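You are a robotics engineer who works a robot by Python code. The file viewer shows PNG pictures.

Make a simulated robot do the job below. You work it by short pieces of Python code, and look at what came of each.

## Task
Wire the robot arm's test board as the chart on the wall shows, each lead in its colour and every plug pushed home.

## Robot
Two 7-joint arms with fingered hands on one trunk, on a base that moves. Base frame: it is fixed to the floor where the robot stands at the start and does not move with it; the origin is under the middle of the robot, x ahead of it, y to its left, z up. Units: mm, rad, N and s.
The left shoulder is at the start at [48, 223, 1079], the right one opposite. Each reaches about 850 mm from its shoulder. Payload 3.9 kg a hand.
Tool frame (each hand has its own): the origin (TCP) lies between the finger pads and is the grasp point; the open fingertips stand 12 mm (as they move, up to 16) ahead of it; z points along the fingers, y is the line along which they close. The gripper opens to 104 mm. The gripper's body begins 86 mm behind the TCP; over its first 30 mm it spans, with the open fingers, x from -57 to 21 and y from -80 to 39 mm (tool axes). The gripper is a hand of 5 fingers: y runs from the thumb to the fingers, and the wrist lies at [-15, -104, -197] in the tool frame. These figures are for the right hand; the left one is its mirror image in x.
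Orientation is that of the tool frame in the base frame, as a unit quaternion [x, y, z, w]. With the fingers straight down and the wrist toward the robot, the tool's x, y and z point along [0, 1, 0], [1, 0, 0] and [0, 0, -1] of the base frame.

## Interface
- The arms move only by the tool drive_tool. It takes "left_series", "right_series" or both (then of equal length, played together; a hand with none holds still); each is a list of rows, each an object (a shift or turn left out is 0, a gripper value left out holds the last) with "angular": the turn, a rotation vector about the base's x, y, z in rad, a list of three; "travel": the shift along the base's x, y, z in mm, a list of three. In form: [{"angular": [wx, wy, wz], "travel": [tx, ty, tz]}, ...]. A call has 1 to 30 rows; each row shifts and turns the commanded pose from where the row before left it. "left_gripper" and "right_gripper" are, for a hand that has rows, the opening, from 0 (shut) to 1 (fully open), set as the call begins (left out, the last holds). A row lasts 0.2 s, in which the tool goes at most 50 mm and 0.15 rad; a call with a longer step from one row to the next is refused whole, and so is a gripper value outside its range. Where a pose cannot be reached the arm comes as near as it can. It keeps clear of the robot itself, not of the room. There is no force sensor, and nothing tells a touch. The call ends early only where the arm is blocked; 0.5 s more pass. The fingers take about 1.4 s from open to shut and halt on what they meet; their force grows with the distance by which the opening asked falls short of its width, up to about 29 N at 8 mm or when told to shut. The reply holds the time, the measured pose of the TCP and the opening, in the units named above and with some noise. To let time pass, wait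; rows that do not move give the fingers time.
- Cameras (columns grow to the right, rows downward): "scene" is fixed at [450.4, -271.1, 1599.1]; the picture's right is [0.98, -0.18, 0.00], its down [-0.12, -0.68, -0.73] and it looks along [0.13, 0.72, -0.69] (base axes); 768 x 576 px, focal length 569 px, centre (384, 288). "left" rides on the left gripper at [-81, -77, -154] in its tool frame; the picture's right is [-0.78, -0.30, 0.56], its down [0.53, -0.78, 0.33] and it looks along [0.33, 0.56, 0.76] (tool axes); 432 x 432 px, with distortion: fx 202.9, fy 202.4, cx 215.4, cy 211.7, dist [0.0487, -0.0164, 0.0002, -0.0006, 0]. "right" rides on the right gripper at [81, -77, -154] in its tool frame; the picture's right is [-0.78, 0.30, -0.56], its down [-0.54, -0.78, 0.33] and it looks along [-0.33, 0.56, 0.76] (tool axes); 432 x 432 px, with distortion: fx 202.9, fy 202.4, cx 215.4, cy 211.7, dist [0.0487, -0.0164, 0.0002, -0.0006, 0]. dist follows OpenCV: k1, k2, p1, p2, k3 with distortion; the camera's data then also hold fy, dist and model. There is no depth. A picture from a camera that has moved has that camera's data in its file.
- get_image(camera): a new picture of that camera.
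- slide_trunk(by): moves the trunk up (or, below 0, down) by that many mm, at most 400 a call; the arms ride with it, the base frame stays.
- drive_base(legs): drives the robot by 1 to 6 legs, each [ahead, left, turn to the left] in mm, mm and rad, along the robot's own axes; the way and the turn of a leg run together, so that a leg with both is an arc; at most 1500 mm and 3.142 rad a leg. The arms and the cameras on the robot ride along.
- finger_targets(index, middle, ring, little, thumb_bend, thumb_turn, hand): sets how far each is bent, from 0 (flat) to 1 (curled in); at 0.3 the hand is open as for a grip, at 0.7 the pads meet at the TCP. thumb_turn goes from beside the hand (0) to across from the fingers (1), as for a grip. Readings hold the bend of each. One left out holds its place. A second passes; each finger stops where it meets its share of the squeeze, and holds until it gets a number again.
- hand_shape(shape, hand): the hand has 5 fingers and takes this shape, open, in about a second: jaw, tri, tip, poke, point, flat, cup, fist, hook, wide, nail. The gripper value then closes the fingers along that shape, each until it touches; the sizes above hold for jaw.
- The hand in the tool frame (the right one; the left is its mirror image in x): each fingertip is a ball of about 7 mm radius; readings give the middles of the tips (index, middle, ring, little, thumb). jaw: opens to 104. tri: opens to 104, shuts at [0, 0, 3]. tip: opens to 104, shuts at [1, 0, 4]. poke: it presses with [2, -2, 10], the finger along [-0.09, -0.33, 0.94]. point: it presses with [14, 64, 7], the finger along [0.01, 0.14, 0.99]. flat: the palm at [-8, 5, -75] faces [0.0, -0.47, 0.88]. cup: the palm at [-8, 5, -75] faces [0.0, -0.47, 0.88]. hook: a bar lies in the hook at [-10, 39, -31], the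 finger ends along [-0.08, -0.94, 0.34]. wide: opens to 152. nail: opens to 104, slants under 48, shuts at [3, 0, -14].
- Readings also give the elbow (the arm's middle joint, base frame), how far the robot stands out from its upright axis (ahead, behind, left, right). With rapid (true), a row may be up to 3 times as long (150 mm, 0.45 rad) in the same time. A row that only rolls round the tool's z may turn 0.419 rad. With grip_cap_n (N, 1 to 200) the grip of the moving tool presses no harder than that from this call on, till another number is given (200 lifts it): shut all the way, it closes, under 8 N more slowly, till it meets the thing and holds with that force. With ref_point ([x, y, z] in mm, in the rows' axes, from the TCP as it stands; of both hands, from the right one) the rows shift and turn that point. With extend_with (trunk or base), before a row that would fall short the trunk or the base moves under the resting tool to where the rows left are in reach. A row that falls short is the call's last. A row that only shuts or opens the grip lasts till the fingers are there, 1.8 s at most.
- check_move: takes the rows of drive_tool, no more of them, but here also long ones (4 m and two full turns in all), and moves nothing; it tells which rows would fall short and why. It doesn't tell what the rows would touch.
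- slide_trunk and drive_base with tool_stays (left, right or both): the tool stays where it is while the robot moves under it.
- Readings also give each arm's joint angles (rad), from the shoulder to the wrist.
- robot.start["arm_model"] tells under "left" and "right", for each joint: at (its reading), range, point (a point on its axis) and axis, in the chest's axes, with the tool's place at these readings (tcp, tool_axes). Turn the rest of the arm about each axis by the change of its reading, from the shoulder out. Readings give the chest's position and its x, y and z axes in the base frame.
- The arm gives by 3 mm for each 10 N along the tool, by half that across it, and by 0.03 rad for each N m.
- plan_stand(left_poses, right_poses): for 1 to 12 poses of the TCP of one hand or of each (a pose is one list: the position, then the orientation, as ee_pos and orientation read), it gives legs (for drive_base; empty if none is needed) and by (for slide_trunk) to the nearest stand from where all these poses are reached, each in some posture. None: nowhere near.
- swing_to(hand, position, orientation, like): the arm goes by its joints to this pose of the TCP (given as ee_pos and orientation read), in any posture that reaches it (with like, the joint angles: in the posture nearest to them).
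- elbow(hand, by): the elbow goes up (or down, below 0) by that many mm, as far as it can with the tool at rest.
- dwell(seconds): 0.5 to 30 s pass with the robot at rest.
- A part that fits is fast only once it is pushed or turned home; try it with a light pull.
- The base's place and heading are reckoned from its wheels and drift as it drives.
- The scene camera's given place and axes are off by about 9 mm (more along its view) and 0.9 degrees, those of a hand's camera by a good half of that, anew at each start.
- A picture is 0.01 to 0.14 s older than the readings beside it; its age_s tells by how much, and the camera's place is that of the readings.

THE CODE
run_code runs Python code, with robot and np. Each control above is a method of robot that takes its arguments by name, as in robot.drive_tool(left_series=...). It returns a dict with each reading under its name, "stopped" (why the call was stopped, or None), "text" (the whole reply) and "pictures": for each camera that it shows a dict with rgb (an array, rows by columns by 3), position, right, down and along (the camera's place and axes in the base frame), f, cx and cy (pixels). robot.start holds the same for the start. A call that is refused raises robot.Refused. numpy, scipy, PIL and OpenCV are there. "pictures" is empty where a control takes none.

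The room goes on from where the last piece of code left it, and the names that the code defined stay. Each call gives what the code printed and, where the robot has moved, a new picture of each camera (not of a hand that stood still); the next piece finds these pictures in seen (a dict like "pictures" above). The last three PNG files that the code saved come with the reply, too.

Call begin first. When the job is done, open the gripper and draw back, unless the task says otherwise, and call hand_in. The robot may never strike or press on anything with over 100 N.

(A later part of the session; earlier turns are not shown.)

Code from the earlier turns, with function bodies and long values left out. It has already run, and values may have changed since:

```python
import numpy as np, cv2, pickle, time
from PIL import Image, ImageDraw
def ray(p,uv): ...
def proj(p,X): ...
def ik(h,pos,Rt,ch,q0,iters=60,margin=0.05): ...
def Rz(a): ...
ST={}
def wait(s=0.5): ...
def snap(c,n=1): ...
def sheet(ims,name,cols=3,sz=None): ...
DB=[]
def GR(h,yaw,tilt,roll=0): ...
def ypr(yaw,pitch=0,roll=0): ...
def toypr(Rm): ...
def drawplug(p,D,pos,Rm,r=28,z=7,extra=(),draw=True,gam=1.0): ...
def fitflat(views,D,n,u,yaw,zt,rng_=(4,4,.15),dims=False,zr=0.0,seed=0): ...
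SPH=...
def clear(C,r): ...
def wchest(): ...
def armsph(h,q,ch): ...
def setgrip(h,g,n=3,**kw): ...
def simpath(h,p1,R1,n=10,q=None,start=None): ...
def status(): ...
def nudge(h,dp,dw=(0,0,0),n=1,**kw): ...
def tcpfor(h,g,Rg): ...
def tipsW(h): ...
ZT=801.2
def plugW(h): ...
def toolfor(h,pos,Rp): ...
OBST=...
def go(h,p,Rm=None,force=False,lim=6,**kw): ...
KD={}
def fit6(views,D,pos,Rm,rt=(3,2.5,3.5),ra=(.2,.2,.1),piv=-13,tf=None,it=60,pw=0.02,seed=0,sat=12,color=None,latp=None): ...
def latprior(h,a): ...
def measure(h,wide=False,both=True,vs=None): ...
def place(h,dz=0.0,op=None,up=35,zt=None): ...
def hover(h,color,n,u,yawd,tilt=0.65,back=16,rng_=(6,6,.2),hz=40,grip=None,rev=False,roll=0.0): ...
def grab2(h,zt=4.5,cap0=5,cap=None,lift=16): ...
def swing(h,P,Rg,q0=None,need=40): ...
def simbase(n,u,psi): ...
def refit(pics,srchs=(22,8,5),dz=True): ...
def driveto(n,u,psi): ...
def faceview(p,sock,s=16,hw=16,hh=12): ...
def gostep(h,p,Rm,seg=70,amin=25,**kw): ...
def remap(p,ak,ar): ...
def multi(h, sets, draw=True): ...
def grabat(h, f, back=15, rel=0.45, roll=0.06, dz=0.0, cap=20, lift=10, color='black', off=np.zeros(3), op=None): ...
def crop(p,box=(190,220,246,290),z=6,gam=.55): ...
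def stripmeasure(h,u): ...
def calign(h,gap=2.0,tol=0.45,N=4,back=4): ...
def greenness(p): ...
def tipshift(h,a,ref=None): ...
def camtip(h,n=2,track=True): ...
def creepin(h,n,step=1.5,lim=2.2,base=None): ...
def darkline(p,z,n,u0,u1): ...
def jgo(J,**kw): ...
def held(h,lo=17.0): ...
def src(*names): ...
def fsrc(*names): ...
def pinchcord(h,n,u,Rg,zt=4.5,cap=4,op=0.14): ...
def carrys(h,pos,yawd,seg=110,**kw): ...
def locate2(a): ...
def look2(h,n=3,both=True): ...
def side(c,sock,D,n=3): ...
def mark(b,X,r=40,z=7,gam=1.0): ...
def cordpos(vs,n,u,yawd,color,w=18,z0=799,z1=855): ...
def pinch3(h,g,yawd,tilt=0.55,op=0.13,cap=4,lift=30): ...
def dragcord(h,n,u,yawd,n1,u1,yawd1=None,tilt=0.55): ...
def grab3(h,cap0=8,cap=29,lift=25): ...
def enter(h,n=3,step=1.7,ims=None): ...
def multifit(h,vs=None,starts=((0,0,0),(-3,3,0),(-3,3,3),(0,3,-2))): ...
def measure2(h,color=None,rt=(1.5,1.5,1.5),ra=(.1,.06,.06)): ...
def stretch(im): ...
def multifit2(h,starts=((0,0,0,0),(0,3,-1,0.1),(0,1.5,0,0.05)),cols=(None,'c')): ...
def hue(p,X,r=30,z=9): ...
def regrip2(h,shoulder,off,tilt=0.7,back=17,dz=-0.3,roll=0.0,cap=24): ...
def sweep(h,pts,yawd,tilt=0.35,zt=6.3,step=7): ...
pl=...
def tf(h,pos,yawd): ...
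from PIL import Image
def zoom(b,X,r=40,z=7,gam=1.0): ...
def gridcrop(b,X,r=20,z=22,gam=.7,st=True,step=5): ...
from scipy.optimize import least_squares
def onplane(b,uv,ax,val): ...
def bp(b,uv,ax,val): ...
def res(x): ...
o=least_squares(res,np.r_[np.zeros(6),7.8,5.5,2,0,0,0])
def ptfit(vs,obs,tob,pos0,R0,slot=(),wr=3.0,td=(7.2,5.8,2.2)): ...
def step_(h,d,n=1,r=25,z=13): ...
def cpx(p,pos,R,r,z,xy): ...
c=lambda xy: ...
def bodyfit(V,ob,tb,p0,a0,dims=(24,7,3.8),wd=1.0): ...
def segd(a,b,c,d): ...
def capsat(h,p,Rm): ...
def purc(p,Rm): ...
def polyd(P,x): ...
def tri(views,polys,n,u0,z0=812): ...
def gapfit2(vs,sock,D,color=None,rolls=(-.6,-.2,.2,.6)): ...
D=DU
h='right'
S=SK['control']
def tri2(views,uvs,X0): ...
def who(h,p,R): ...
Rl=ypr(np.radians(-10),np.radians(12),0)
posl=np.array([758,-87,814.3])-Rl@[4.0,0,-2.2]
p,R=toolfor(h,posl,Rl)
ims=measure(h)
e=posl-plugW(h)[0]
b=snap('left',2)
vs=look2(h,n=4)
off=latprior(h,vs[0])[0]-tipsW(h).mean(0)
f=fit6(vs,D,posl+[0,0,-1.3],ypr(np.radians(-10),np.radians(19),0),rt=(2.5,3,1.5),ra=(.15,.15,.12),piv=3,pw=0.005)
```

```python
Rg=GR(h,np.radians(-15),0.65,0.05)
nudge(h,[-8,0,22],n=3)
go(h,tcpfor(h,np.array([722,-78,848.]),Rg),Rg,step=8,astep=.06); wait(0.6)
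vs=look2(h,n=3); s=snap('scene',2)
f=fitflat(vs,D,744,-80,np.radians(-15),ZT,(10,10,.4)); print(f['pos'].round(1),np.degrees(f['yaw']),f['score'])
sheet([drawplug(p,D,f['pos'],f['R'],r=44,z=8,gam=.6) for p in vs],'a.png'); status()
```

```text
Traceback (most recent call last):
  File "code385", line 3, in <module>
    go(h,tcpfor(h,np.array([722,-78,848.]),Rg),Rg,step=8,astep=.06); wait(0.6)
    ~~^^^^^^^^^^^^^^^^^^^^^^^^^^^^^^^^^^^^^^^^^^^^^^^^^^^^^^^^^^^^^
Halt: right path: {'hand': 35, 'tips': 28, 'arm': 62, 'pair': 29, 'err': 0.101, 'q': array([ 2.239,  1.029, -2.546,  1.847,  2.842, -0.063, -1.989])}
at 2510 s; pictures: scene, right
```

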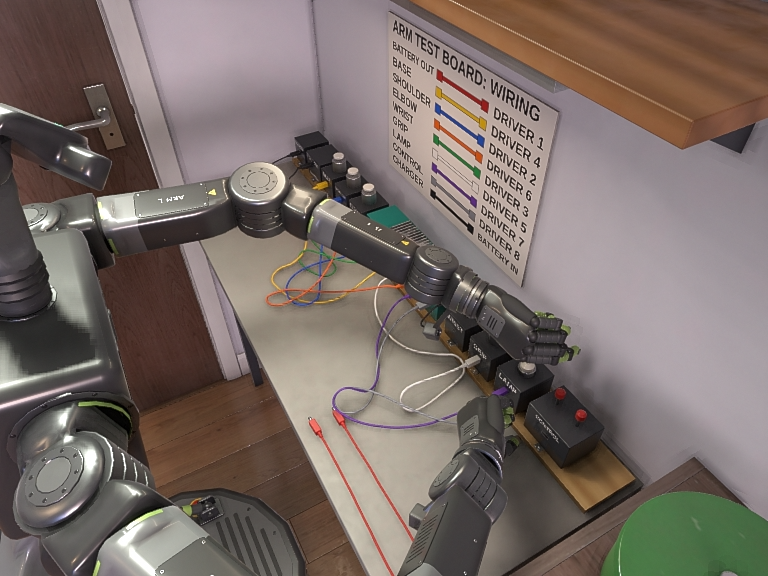

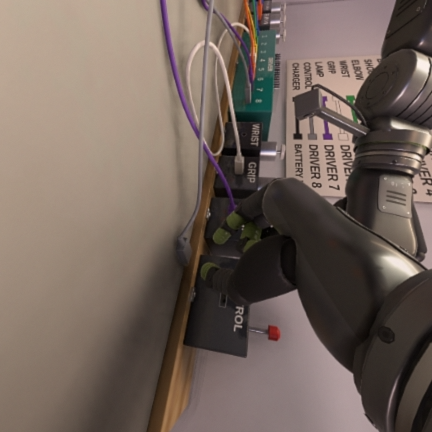

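```python
status()
Rg0=GR(h,np.radians(-2),0.66,0.05); print(simpath(h,tcpfor(h,np.array([720,-85,850.]),Rg0),Rg0))
go(h,tcpfor(h,np.array([720,-85,850.]),Rg0),Rg0,step=8,astep=.05); wait(0.6); status()
vs=look2(h,n=3); s=snap('scene',2)
f=fitflat(vs,D,744,-80,np.radians(-15),ZT,(10,10,.4)); print(f['pos'].round(1),np.degrees(f['yaw']),f['score'])
sheet([drawplug(p,D,f['pos'],f['R'],r=44,z=8,gam=.6) for p in vs],'a.png')
```

```text
left [839.7 -56.3 965.2] q [ 1.71 -0.1  -1.78  0.93  0.43  0.04 -0.12] elb [ 529.  359. 1071.] w 24.3 clr hand 39 arm 137
right [729.5 -80.2 838.8] q [ 1.95  1.18 -2.23  1.87  2.08 -0.02 -1.55] elb [ 347. -332. 1096.] w 23.0 clr hand 28 arm 56
{'hand': 32, 'tips': 29, 'arm': 58, 'pair': 32, 'err': 0.001, 'q': array([ 1.979,  1.165, -2.112,  1.779,  2.207, -0.428, -1.602])}
left [839.7 -56.3 965.2] q [ 1.71 -0.1  -1.78  0.93  0.43  0.04 -0.12] elb [ 529.  359. 1071.] w 24.3 clr hand 39 arm 137
right [718.1 -86.1 854.5] q [ 2.01  1.16 -2.14  1.77  2.25 -0.43 -1.63] elb [ 350. -334. 1107.] w 23.0 clr hand 44 arm 73
right loc (8, 0.41, 0.06); left loc (4, 0.07, 0.06); [745.7 -85.8 805.1] -15.672897939847974 0.19147727086898184
at 2512 s; pictures: scene, right, a.png
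```

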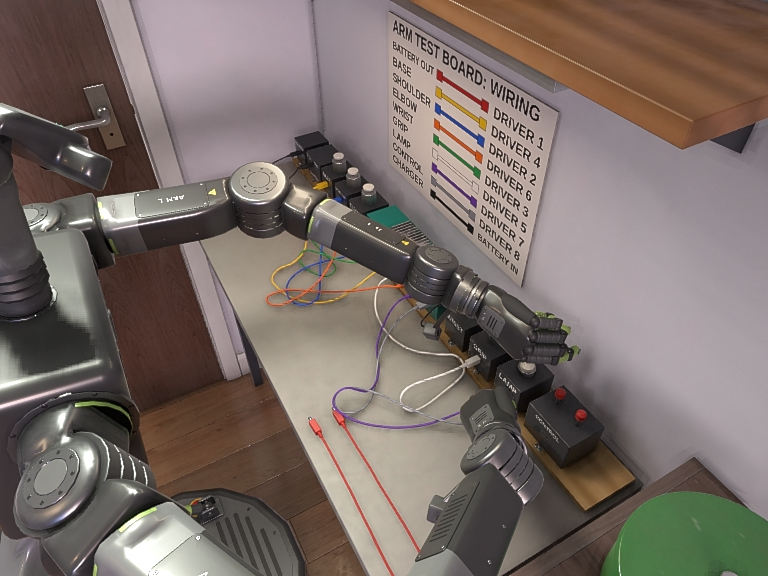

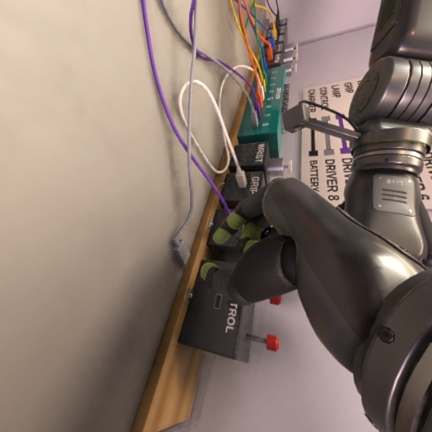

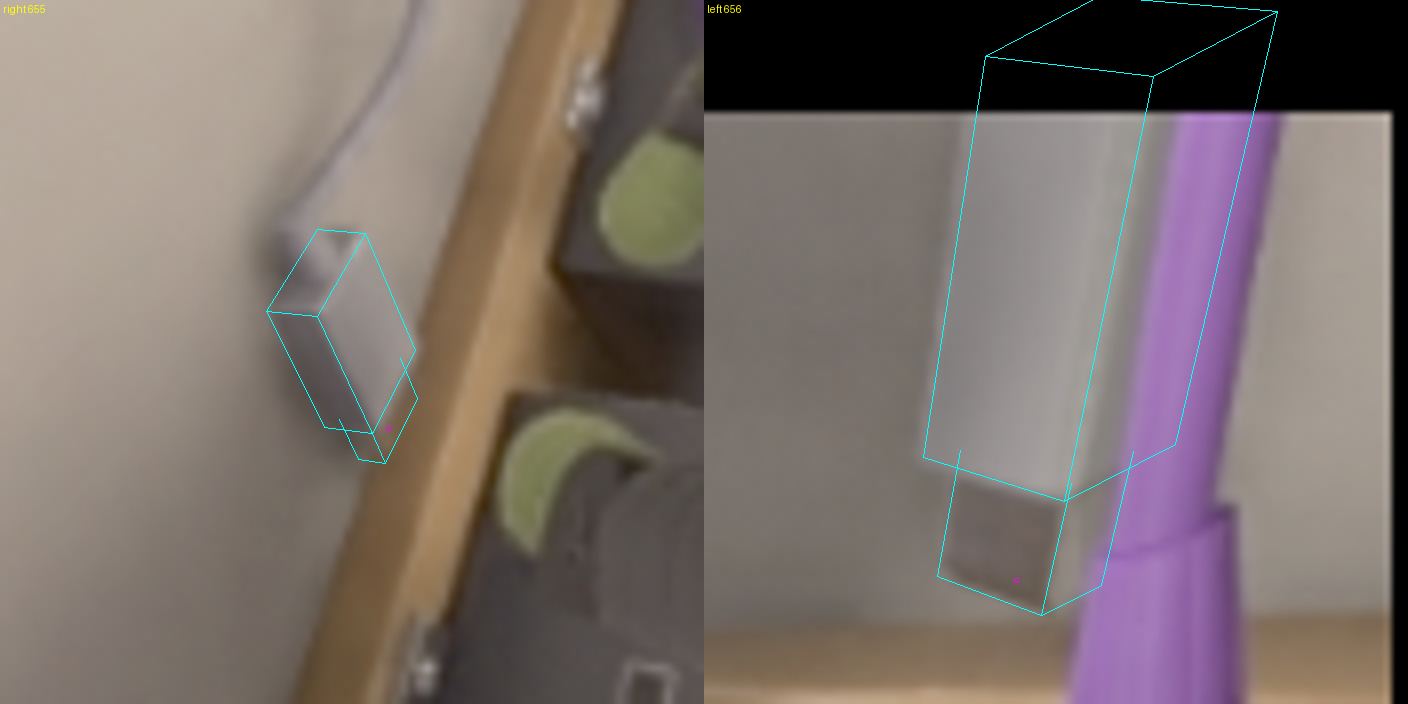

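```python
off=latprior(h,vs[0])[0]-tipsW(h).mean(0); print('off',off.round(1))
im=hover(h,'grey',745.7,-85.8,-11,tilt=0.6,back=14,grip=(D['W']+8)/104,roll=0.05,hz=30); status()
KD[h]['f']['yaw']=KD[h]['f']['yaw']+np.radians(3)
ims=grab2(h,zt=3.0,cap0=5,lift=0); print(ST[h+'_fingertips'][0],ST[h+'_fingertips'][4])
for i in range(4):
    nudge(h,[-0.5,0,4],n=3); print(tipsW(h)[:,2].round(1),ST[h+'_width'],ST[h+'_fingertips'][0],ST[h+'_fingertips'][4])
wait(0.5); a=snap(h,2); sheet([im]+ims+[drawplug(a,D,*plugW(h),r=36,z=7,gam=.7)],'a.png'); status()
```

```text
off [-1.7 -0.1 -1.2]
seen [747.3 -84.6 805. ] -13.6 score 0.17
left [839.7 -56.7 965.4] q [ 1.73 -0.1  -1.79  0.95  0.44  0.03 -0.12] elb [ 533.  359. 1072.] w 24.3 clr hand 38 arm 137
right [730.3 -81.8 839.2] q [ 2.08  1.09 -2.26  1.79  1.99 -0.31 -1.21] elb [ 365. -318. 1118.] w 24.5 clr hand 25 arm 72
z [[812.6, 811.2], [811.0, 809.6], [810.3, 810.2], [809.5, 809.2], [809.5, 809.4]] tips [[735.3, -64.4, 809.5], [729.3, -101.5, 809.4]] want [733.7 -81.3 805. ]
closed 11.4 [[736.4, -67.9, 808.6], [734.4, -95.4, 809.9]]
[1.1, 13.2, 3.8] [-2.9, -14.1, 3.2]
[809.7 810.2] 12.4 [1.1, 13.2, 3.8] [-1.0, -13.6, 3.0]
[813.2 812.7] 11.6 [-1.0, 14.1, 4.1] [-1.0, -13.6, 3.0]
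[817.5 817. ] 11.6 [-1.0, 14.1, 4.1] [-1.0, -13.6, 3.0]
[822.7 822.2] 11.6 [-1.0, 14.1, 4.1] [-1.0, -13.6, 3.0]
left [839.3 -56.9 964.8] q [ 1.7  -0.11 -1.79  0.92  0.45  0.05 -0.15] elb [ 525.  358. 1075.] w 24.3 clr hand 38 arm 137
right [728.1 -80.5 824.4] q [ 1.92  1.1  -2.14  1.75  1.97 -0.32 -1.26] elb [ 370. -321. 1104.] w 11.6 clr hand 21 arm 58
at 2526 s; pictures: scene, right, a.png
```

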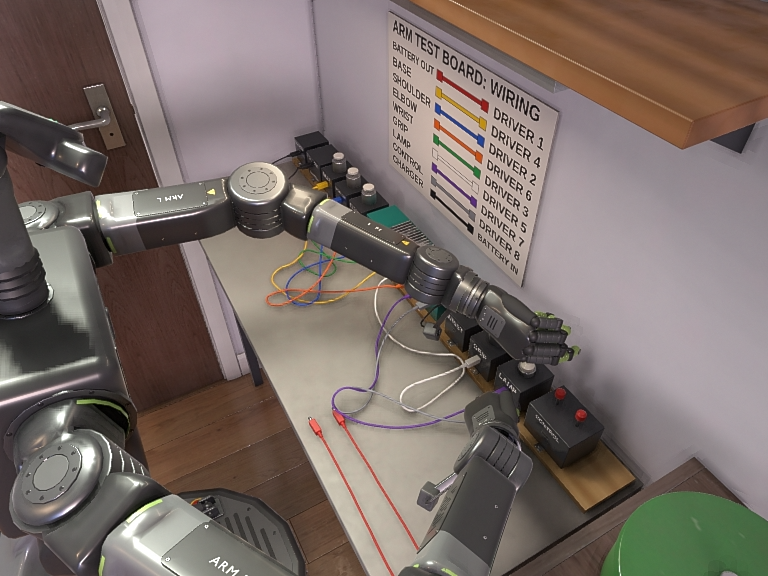

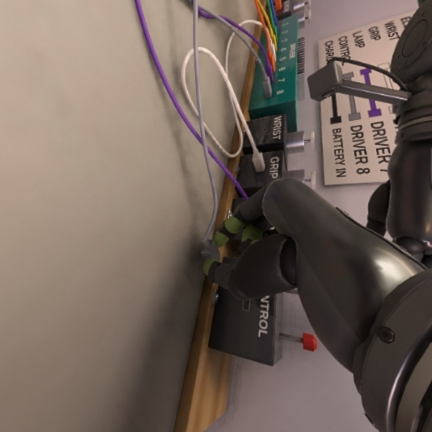

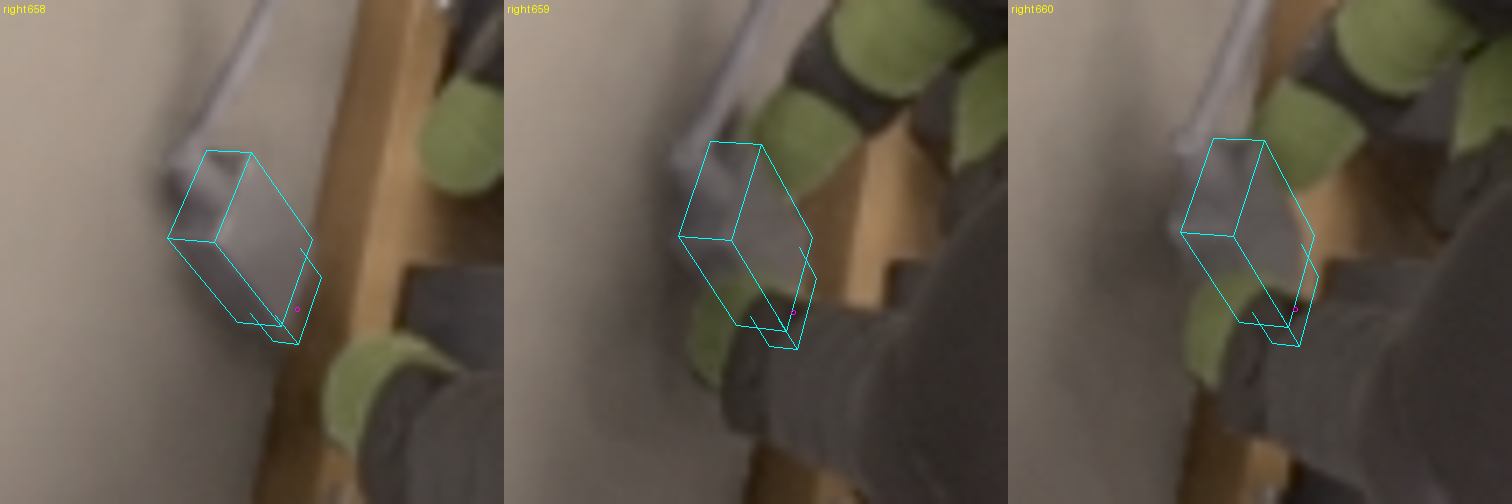

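```python
KD[h]['sock']='control'; KD[h]['color']=None
nudge(h,[0,0,8],n=2)
Rl=ypr(np.radians(-4),np.radians(10),0); posl=np.array([758,-84,814.3])-Rl@[2.0,0,-2.2]
p,R=toolfor(h,posl-[0,0,6],Rl); print(posl.round(1),simpath(h,p,R)); 
for o_ in who(h,p,R): print(o_)
go(h,*toolfor(h,posl+[-2,0,7],Rl),step=5,astep=.05,lim=5); wait(0.5)
ims=measure(h,wide=True); e=posl-plugW(h)[0]; print(e.round(1)); sheet(ims,'a.png'); status()
```

```text
[755.7 -83.8 816.1] {'hand': 12, 'tips': 3, 'arm': 27, 'pair': 34, 'err': 0.001, 'q': array([ 1.628,  1.142, -1.842,  1.694,  2.206, -0.34 , -1.819])}
(0, [742.0, -82.0, 812.0], 8.0, 3, ([450, -225, 765], [880, 877, 801.2]))
(1, [724.0, -55.0, 825.0], 12.0, 12, ([450, -225, 765], [880, 877, 801.2]))
(12, [612.0, -193.0, 960.0], 58.0, 18, ([570, -1000, 0], [880, -262, 930]))
(6, [719.0, -105.0, 834.0], 15.0, 18, ([450, -225, 765], [880, 877, 801.2]))
right loc (12, 0.6, 0.07); left loc (4, 0.11, 0.05); tip [761.6 -83.7 826.4] ypr [-1.5 12.6  0.6] score 0.327 moved [-0.5 -0.   2.2] tilt 0.78 pinch in plug [-12.1   0.2   4. ]
[ 2.9 -0.4 -8.3]
left [839.3 -56.9 964.8] q [ 1.7  -0.1  -1.79  0.92  0.45  0.05 -0.15] elb [ 525.  358. 1075.] w 24.3 clr hand 38 arm 137
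right [737.3 -81.7 826.5] q [ 1.66  1.16 -1.85  1.71  2.19 -0.36 -1.79] elb [ 353. -330. 1070.] w 11.6 clr hand 21 arm 36
at 2529 s; pictures: scene, right, a.png
```

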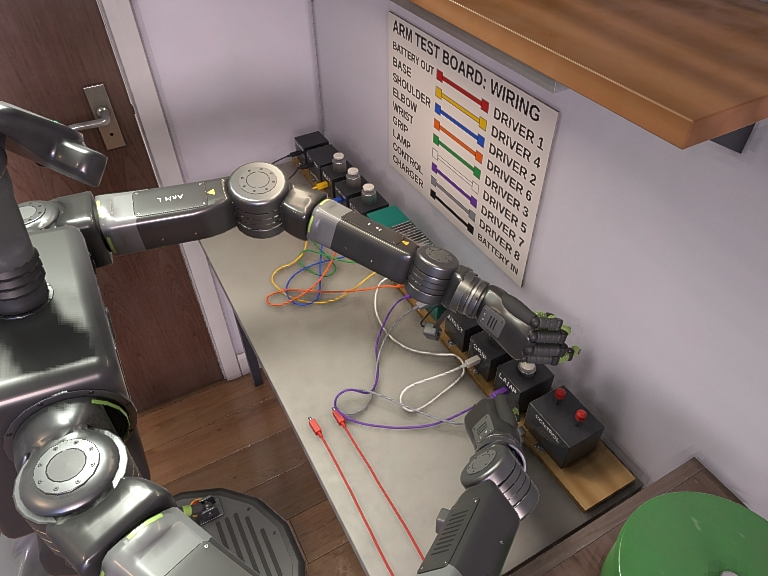

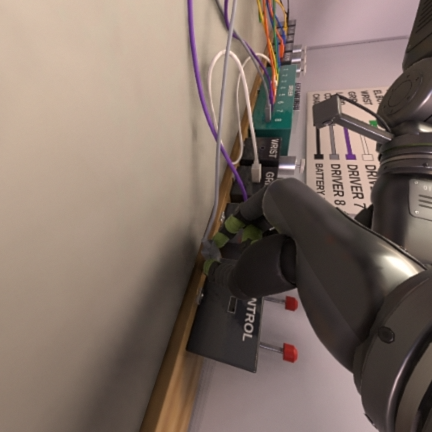

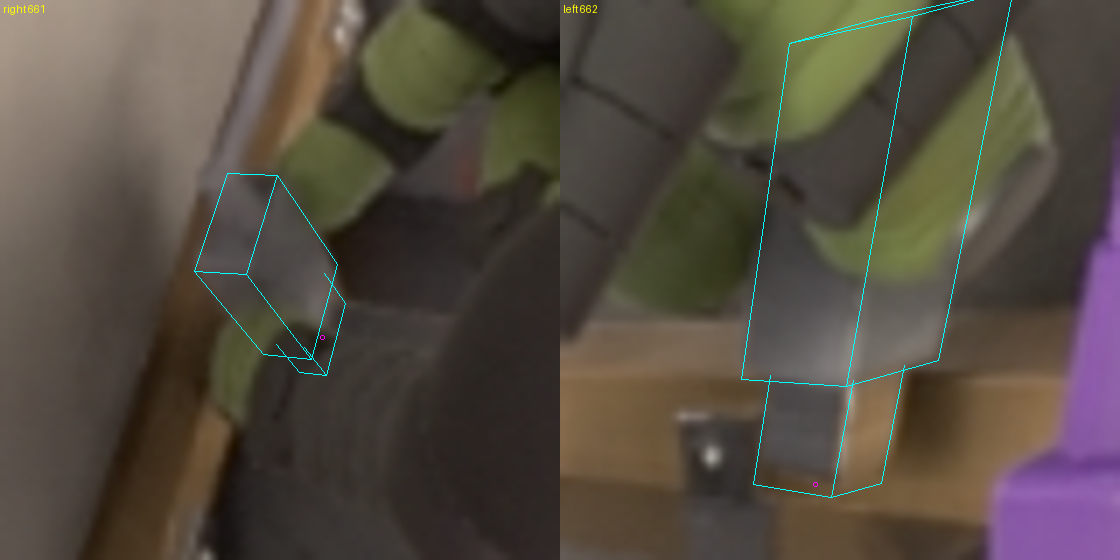

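```python
for tl in (0.36,0.45,0.55,0.65):
    Rg=GR(h,0,tl,0); p=tcpfor(h,S+[-12,0,0],Rg); print(tl,[(o_[0],o_[1],o_[2],o_[3]) for o_ in who(h,p,Rg)])
for yw,tl,u_ in ((-4,.85,-80),(-6,.9,-78),(-8,.95,-76),(-4,.95,-70)):
    Rg=GR(h,np.radians(yw),tl,0.05); p=tcpfor(h,np.array([742,u_,810.]),Rg); s_=simpath(h,p,Rg); print(yw,tl,u_,s_['q'].round(2),s_['err'],s_['arm'],[(o_[0],o_[1],o_[2],o_[3]) for o_ in who(h,p,Rg)])
print(ST[h+'_fingertips'])
```

```text
0.36 [(5, [780.0, -104.0, 916.0], 14.0, -9), (12, [701.0, -222.0, 1039.0], 58.0, -5), (4, [770.0, -96.0, 904.0], 18.0, -3), (0, [757.0, -118.0, 847.0], 8.0, 5)]
0.45 [(12, [684.0, -222.0, 1033.0], 58.0, -5), (5, [774.0, -104.0, 918.0], 14.0, -3), (4, [765.0, -96.0, 905.0], 18.0, 2), (0, [757.0, -118.0, 847.0], 8.0, 5)]
0.55 [(12, [666.0, -222.0, 1025.0], 58.0, -5), (5, [767.0, -104.0, 919.0], 14.0, 4), (0, [757.0, -118.0, 847.0], 8.0, 5), (4, [759.0, -96.0, 905.0], 18.0, 8)]
0.65 [(12, [648.0, -222.0, 1015.0], 58.0, -1), (0, [757.0, -118.0, 846.0], 8.0, 5), (5, [760.0, -104.0, 920.0], 14.0, 12), (4, [753.0, -96.0, 905.0], 18.0, 14)]
-4 0.85 -80 [ 1.69  1.15 -1.97  1.77  2.06 -0.14 -1.67] 0.001 32 [(0, [741.0, -80.0, 810.0], 8.0, 0), (1, [724.0, -52.0, 822.0], 12.0, 9), (6, [715.0, -101.0, 830.0], 15.0, 14), (2, [706.0, -34.0, 837.0], 14.0, 22)]
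-6 0.9 -78 [ 1.88  1.1  -2.25  1.81  1.98  0.04 -1.53] 0.001 36 [(0, [741.0, -78.0, 810.0], 8.0, 0), (1, [725.0, -49.0, 821.0], 12.0, 8), (6, [713.0, -98.0, 829.0], 15.0, 13), (13, [557.0, -141.0, 842.0], 22.0, 19)]
-8 0.95 -76 [ 2.02  1.01 -2.5   1.85  2.09  0.24 -1.58] 0.001 37 [(0, [741.0, -76.0, 809.0], 8.0, 0), (1, [726.0, -46.0, 820.0], 12.0, 7), (13, [553.0, -132.0, 833.0], 22.0, 10), (6, [711.0, -95.0, 828.0], 15.0, 11)]
-4 0.95 -70 [ 1.75  1.13 -2.1   1.82  2.02  0.03 -1.67] 0.001 35 [(0, [741.0, -70.0, 809.0], 8.0, 0), (1, [724.0, -41.0, 820.0], 12.0, 7), (13, [558.0, -139.0, 833.0], 22.0, 10), (6, [713.0, -91.0, 828.0], 15.0, 11)]
[[-1.0, 14.1, 4.1], [-8.1, -3.1, -53.2], [-25.3, -5.8, -62.6], [-36.5, -7.0, -66.9], [-1.0, -13.6, 3.0]]
at 2529 s; pictures: none, as the robot has not moved
```

```python
for ob in OBST: print(ob)
Rg=GR(h,0,0.55,0); p=tcpfor(h,S+[-12,0,0],Rg); print(who(h,p,Rg)[0])
ch=wchest(); q,e=ik(h,p,Rg,ch,np.array(ST[h+'_joint angles']),margin=0.02); C,r_,_,_=armsph(h,q,ch); print(np.c_[C.round(),r_,clear(C,r_).round()])
print(SPH)
```

```text
([450, -225, 765], [880, 877, 801.2])
([758, -215, 800], [880, 877, 814])
([770, -162, 800], [870, 863, 875])
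([770, 182, 800], [860, 460, 888])
([785, 260, 800], [850, 382, 902])
([785, -145, 800], [815, 145, 917])
([785, 500, 800], [815, 682, 917])
([875, -900, 0], [1000, 1200, 2400])
([-600, 912, 0], [1000, 1200, 2400])
([570, -1000, 0], [880, -262, 930])
([670, -480, 0], [880, -275, 1050])
([670, -600, 1340], [880, 930, 1480])
([225, 852, 1005], [378, 935, 1050])
(12, [666.0, -222.0, 1025.0], 58.0, -5, ([670, -480, 0], [880, -275, 1050]))
[[ 757. -118.  847.    8.    5.]
 [ 743.  -90.  862.   12.   15.]
 [ 729.  -73.  882.   14.   28.]
 [ 744.  -93.  891.   18.   13.]
 [ 759.  -96.  905.   18.    8.]
 [ 767. -104.  919.   14.    4.]
 [ 740. -140.  875.   15.   15.]
 [ 723. -143.  902.   24.   30.]
 [ 721.  -90.  916.   28.   36.]
 [ 741.  -96.  934.   28.   19.]
 [ 714. -128.  947.   45.   32.]
 [ 690. -173.  985.   45.   57.]
 [ 666. -222. 1025.   58.   -5.]
 [ 604. -198.  942.   22.   43.]
 [ 587. -212.  952.   22.   33.]
 [ 618. -213.  970.   14.   49.]
 [ 385. -318. 1086.   72.  170.]
 [ 477. -287. 1066.   58.  106.]
 [ 573. -254. 1045.   52.   47.]
 [ 296. -180. 1082.   62.  258.]]
[[   0.    0.    3.    8.]
 [   4.   28.  -18.   12.]
 [   6.   45.  -42.   14.]
 [ -12.   25.  -42.   18.]
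 [ -32.   22.  -46.   18.]
 [ -46.   14.  -54.   14.]
 [   0.  -22.  -30.   15.]
 [   0.  -25.  -62.   24.]
 [  -5.   28.  -75.   28.]
 [ -32.   22.  -80.   28.]
 [ -15.  -10. -105.   45.]
 [ -15.  -55. -150.   45.]
 [ -15. -104. -197.   58.]
 [  81.  -80. -158.   22.]
 [  90.  -94. -176.   22.]
 [  55.  -95. -175.   14.]]
at 2529 s; pictures: none, as the robot has not moved
```

```python
s=snap('scene',2)
cand=[p for p in DB if p.get('cam')=='right'][-40:]
rgb=s['rgb'].astype(float); m=(rgb[...,1]>rgb[...,0]*1.35)&(rgb[...,1]>rgb[...,2]*1.35); m[:470]=0; m[:,:580]=0
import cv2
cs,_=cv2.findContours(m.astype(np.uint8),cv2.RETR_EXTERNAL,cv2.CHAIN_APPROX_NONE); c=max(cs,key=len)[:,0]; c=c[(c[:,1]<573)&(c[:,0]<765)]
for z in (1000,1025,1050):
    Pz=np.array([s['position']+(lambda d:d*(z-s['position'][2])/d[2])(np.array(ray(s,np.array(uv,float))).ravel()) for uv in c[::6]])
    sel=Pz[c[::6,1]<535]
    o=least_squares(lambda x:np.hypot(sel[:,0]-x[0],sel[:,1]-x[1])-x[2],[780,-380,100]); print(z,o.x.round(),np.abs(o.fun).max().round(1),'umax',Pz[:,1].max().round(),'nmin',Pz[:,0].min().round())
pl=[p for p in DB if p.get('cam')=='left' and p['id'] in (632,634,639,638)]
ims=[]
for p in pl[:3]:
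    im=Image.fromarray(p['rgb'].astype(np.uint8)).resize((648,648)); d=ImageDraw.Draw(im)
    for a_ in np.linspace(0,6.28,40):
        x,y=proj(p,np.array([o.x[0]+o.x[2]*np.cos(a_),o.x[1]+o.x[2]*np.sin(a_),1050]))*1.5; d.ellipse([x-1,y-1,x+1,y+1],fill=(255,0,0))
    ims.append(im)
sheet(ims,'a.png')
```

```text
Traceback (most recent call last):
  File "code391", line 7, in <module>
    Pz=np.array([s['position']+(lambda d:d*(z-s['position'][2])/d[2])(np.array(ray(s,np.array(uv,float))).ravel()) for uv in c[::6]])
                 ~~~~~~~~~~~~~^~~~~~~~~~~~~~~~~~~~~~~~~~~~~~~~~~~~~~~~~~~~~~~~~~~~~~~~~~~~~~~~~~~~~~~~~~~~~~~~~~~~
ValueError: operands could not be broadcast together with shapes (3,) (6,)
at 2529 s; pictures: none, as the robot has not moved
```

```python
def onz(p,uv,z):
    o_,d=ray(p,np.array(uv,float)); return o_+d*(z-o_[2])/d[2]
res_={}
for z in (1000,1025,1050):
    Pz=np.array([onz(s,uv,z) for uv in c[::6]]); sel=Pz[c[::6,1]<535]
    o=least_squares(lambda x:np.hypot(sel[:,0]-x[0],sel[:,1]-x[1])-x[2],[780,-380,100]); print(z,o.x.round(),np.abs(o.fun).max().round(1),'umax',Pz[:,1].max().round(),'nmin',Pz[:,0].min().round()); res_[z]=o.x
pl=[p for p in DB if p.get('cam')=='left' and p['id'] in (633,634,639,638)]
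ims=[]
for p in pl[:3]:
    im=Image.fromarray(p['rgb'].astype(np.uint8)).resize((648,648)); d=ImageDraw.Draw(im)
    for z,col in ((1000,(255,0,0)),(1050,(0,0,255))):
        x_=res_[z]
        for a_ in np.linspace(0,6.28,40):
            x,y=proj(p,np.array([x_[0]+x_[2]*np.cos(a_),x_[1]+x_[2]*np.sin(a_),z]))*1.5; d.ellipse([x-1,y-1,x+1,y+1],fill=col)
    ims.append(im)
sheet(ims,'a.png')
```

```text
1000 [ 721. -399.  101.] 0.7 umax -298.0 nmin 633.0
1025 [ 705. -400.   97.] 0.6 umax -303.0 nmin 621.0
1050 [ 689. -400.   93.] 0.6 umax -308.0 nmin 609.0
at 2529 s; pictures: a.png
```

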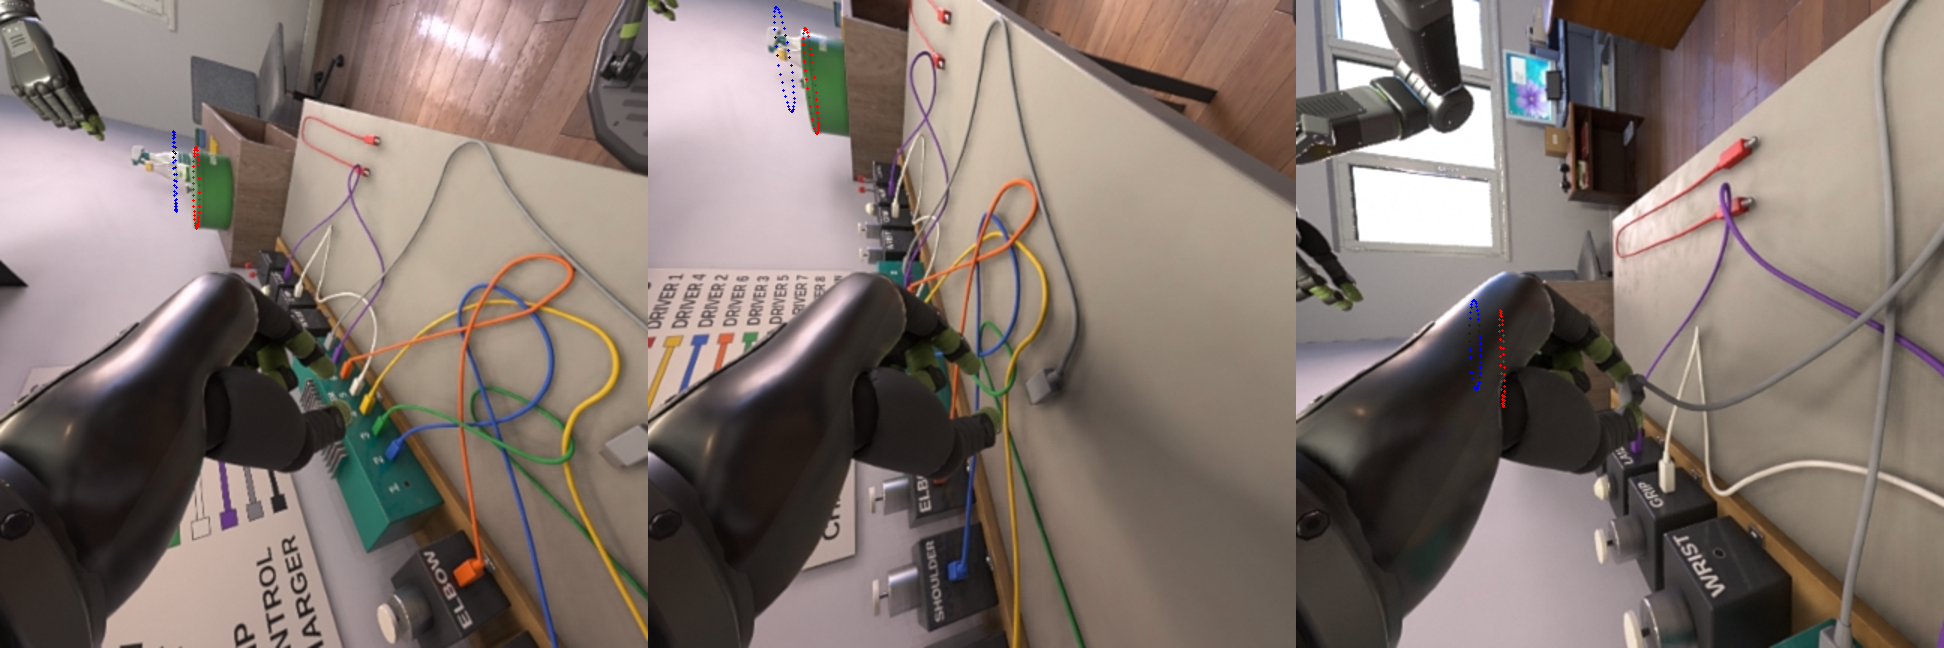

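```python
for i_,ob in enumerate(OBST):
    if list(ob[0])==[670,-480,0]: OBST[i_]=([612,-505,0],[830,-293,1008])
Rl=ypr(np.radians(-2),np.radians(17.5),0); posl=np.array([758,-81,814.3])-Rl@[2.3,0,-2.2]
p,R=toolfor(h,posl-[0,0,4],Rl); print(posl.round(1),simpath(h,p,R),[(o_[0],o_[1],o_[3]) for o_ in who(h,p,R)])
go(h,*toolfor(h,posl+[0,0,5],Rl),step=4,astep=.04,lim=5); wait(0.5)
e=posl-plugW(h)[0]; print(e.round(1)); nudge(h,e,n=3); wait(0.5); print((plugW(h)[0]-posl).round(1),tipsW(h).round(1).tolist())
vs=look2(h,n=2); ims=[drawplug(p_,D,*plugW(h),r=36,z=7,gam=.6) for p_ in vs]
for i in range(3):
    nudge(h,[0.2,0,-2]); print(tipsW(h).round(1).tolist(),ST[h+'_width'])
wait(0.5); vs=look2(h,n=3); off=latprior(h,vs[0])[0]-tipsW(h).mean(0)
f=fit6(vs,D,posl+[0,0,-0.7],ypr(np.radians(-2),np.radians(23),0),rt=(2.5,3,1.5),ra=(.12,.15,.12),piv=3,pw=0.005)
print(f['pos'].round(1),np.degrees(toypr(f['R'])).round(1),f['score']); print('tips in plug',((tipsW(h)+off-f['pos'])@f['R']).round(1))
sheet(ims,'b.png'); sheet([drawplug(p_,D,f['pos'],f['R'],r=40,z=10,extra=list(tipsW(h)+off),gam=.6) for p_ in vs],'a.png')
```

```text
[755.1 -80.9 815.7] {'hand': 9, 'tips': 1, 'arm': 28, 'pair': 47, 'err': 0.001, 'q': array([ 1.602,  1.157, -1.852,  1.745,  2.151, -0.221, -1.833])} [(0, [742.0, -79.0, 810.0], 1), (1, [724.0, -51.0, 822.0], 9), (6, [717.0, -101.0, 831.0], 15), (12, [598.0, -186.0, 948.0], 20)]
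[ 1.   0.9 -5.2]
[ 0.1 -0.4  0.2] [[743.6, -65.2, 815.2], [742.5, -92.9, 814.9]]
right loc (13, 0.61, 0.06); left loc (4, 0.24, 0.07); [[745.3, -64.3, 813.4], [744.6, -92.3, 813.8]] 11.6
[[744.3, -63.7, 812.4], [743.5, -91.8, 812.9]] 11.6
[[743.8, -65.3, 810.3], [744.7, -91.8, 812.9]] 11.1
right loc (13, 0.85, 0.04); left loc (3, 0.18, 0.1); [755.8 -80.  815.4] [-2.2 20.6  3.8] 0.301
tips in plug [[-13.9  14.   -0.5]
 [-11.8 -12.6   2.5]]
at 2535 s; pictures: scene, right, b.png, a.png
```

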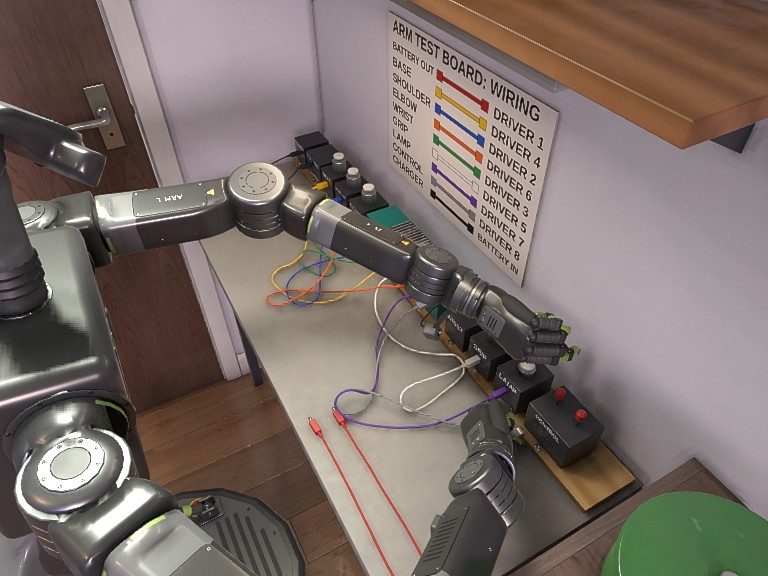

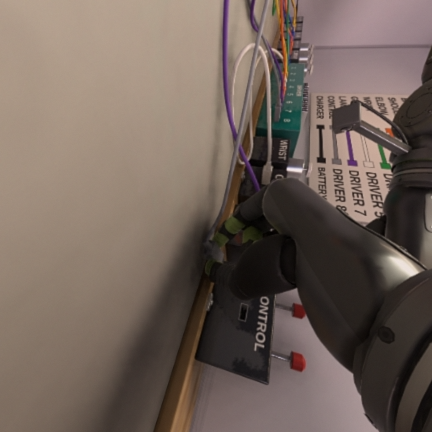

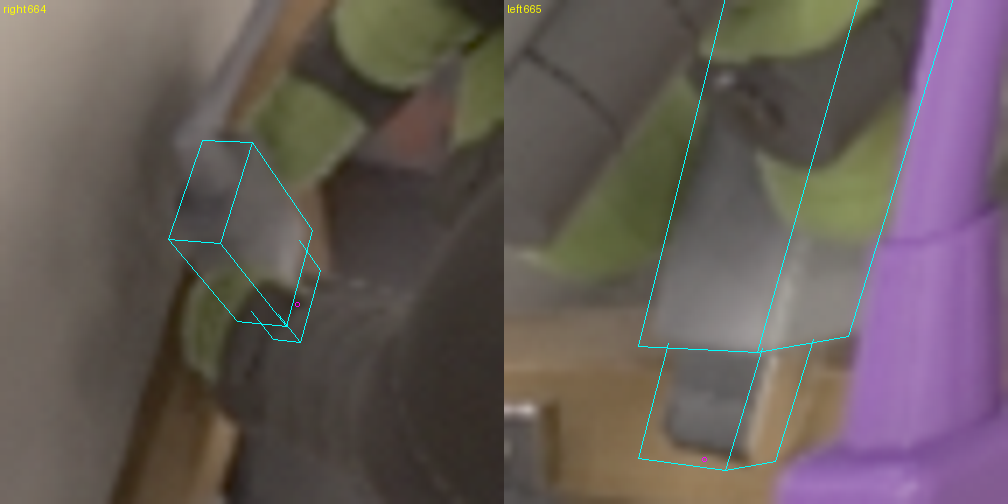

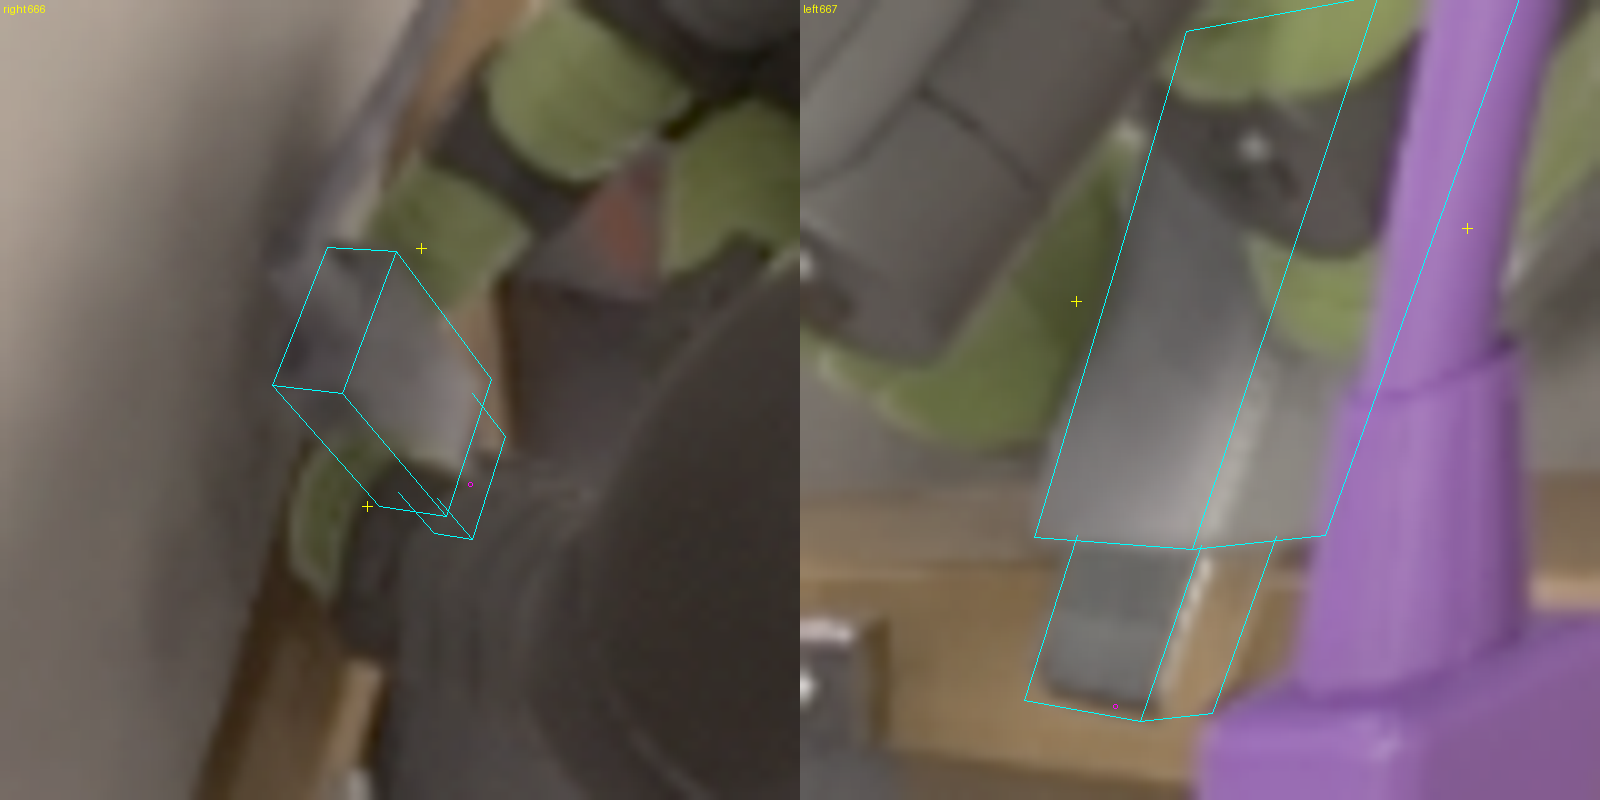

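```python
nudge(h,[0,0,1.0]); setgrip(h,(D['W']+3.5)/104,6); wait(0.5); print(tipsW(h).round(1).tolist())
vs=look2(h,n=3); off=latprior(h,vs[0])[0]-tipsW(h).mean(0); print('off',off.round(1))
f=fit6(vs,D,f['pos'],f['R'],rt=(2.5,3,1.5),ra=(.12,.15,.12),piv=3,pw=0.005)
print(f['pos'].round(1),np.degrees(toypr(f['R'])).round(1),f['score']); print('tips in plug',((tipsW(h)+off-f['pos'])@f['R']).round(1))
sheet([drawplug(p_,D,f['pos'],f['R'],r=40,z=10,extra=list(tipsW(h)+off),gam=.6) for p_ in vs],'a.png')
```

```text
[[744.9, -63.1, 809.5], [744.6, -96.0, 810.2]]
right loc (13, 0.36, 0.04); left loc (4, 0.08, 0.06); off [-1.6 -0.7  0.7]
[755.  -79.3 816.1] [-8.2  8.2  9.9] 0.196
tips in plug [[-14.5  12.8  -6.2]
 [-10.1 -19.2  -0.5]]
at 2538 s; pictures: scene, right, a.png
```

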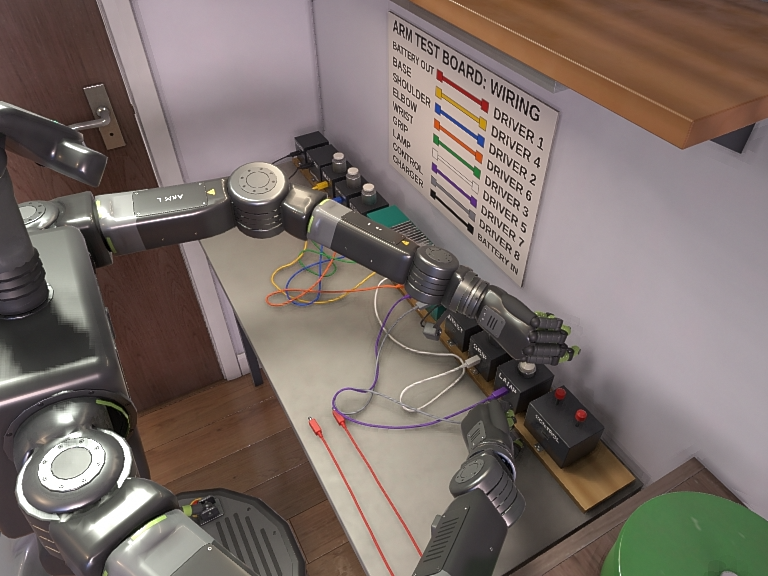

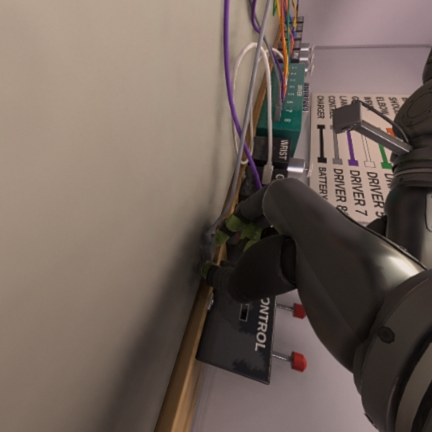

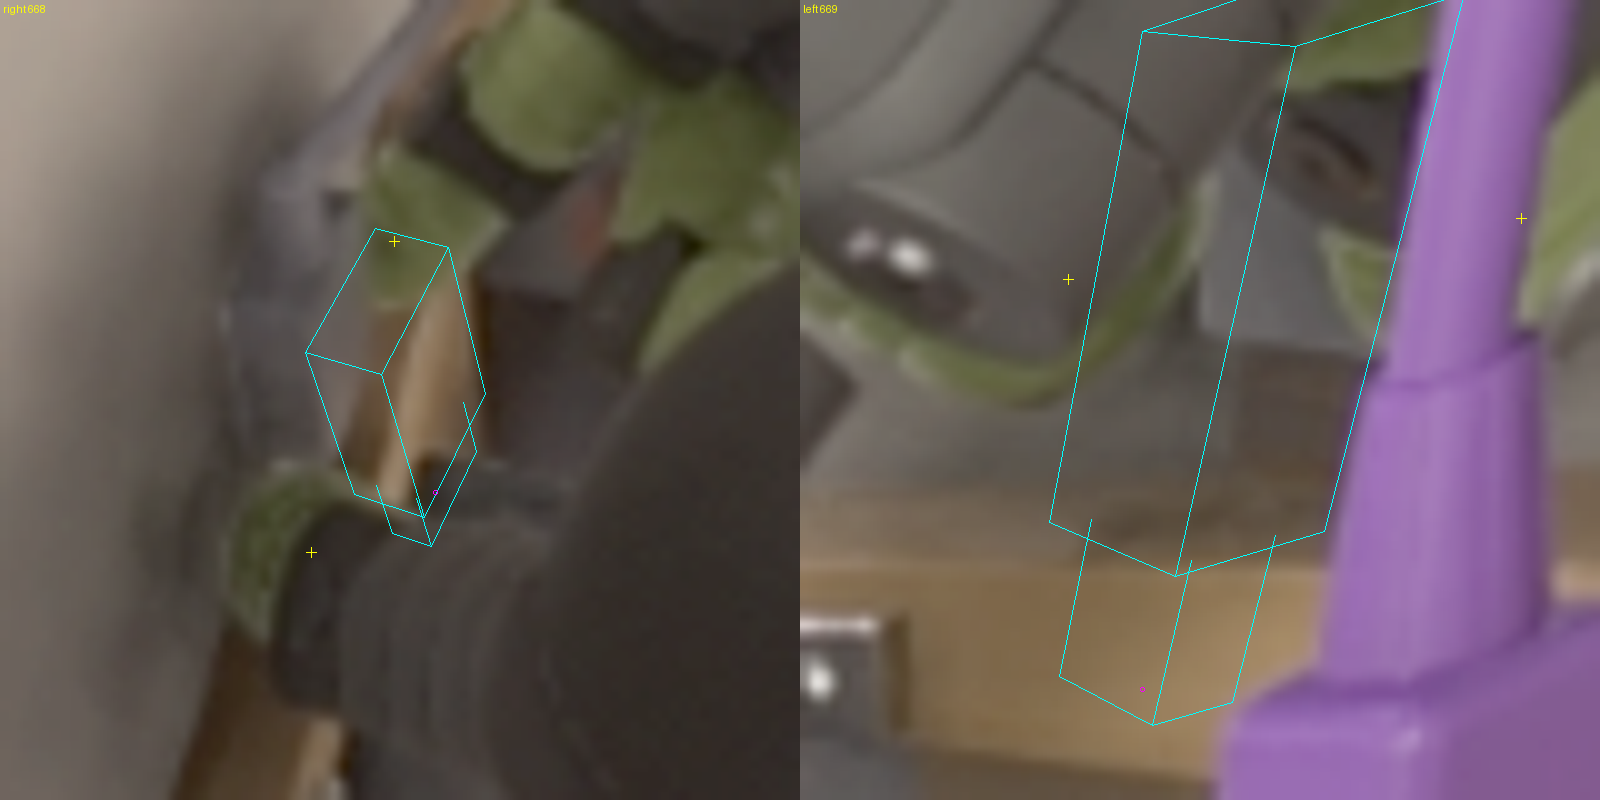

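```python
setgrip(h,(D['W']+9)/104,4); nudge(h,[-8,0,26],n=4); wait(0.6)
vs=look2(h,n=3); off=latprior(h,vs[0])[0]-tipsW(h).mean(0); print('off',off.round(1))
f=fitflat(vs,D,745,-80,np.radians(-12),ZT,(8,8,.3)); print(f['pos'].round(1),np.degrees(f['yaw']),f['score'])
sheet([drawplug(p,D,f['pos'],f['R'],r=44,z=8,gam=.6) for p in vs],'a.png'); status()
```

```text
right loc (8, 0.55, 0.03); left loc (4, 0.11, 0.05); off [-1.3 -0.4 -0.1]
[747.9 -82.  805.1] -13.089081042892605 0.18412975234374862
left [839.1 -57.1 964.8] q [ 1.71 -0.1  -1.79  0.93  0.45  0.04 -0.14] elb [ 527.  359. 1074.] w 24.3 clr hand 40 arm 139
right [733.9 -78.7 838. ] q [ 1.74  1.19 -1.94  1.8   2.11 -0.25 -1.74] elb [ 345. -338. 1075.] w 21.2 clr hand 29 arm 48
at 2541 s; pictures: scene, right, a.png
```

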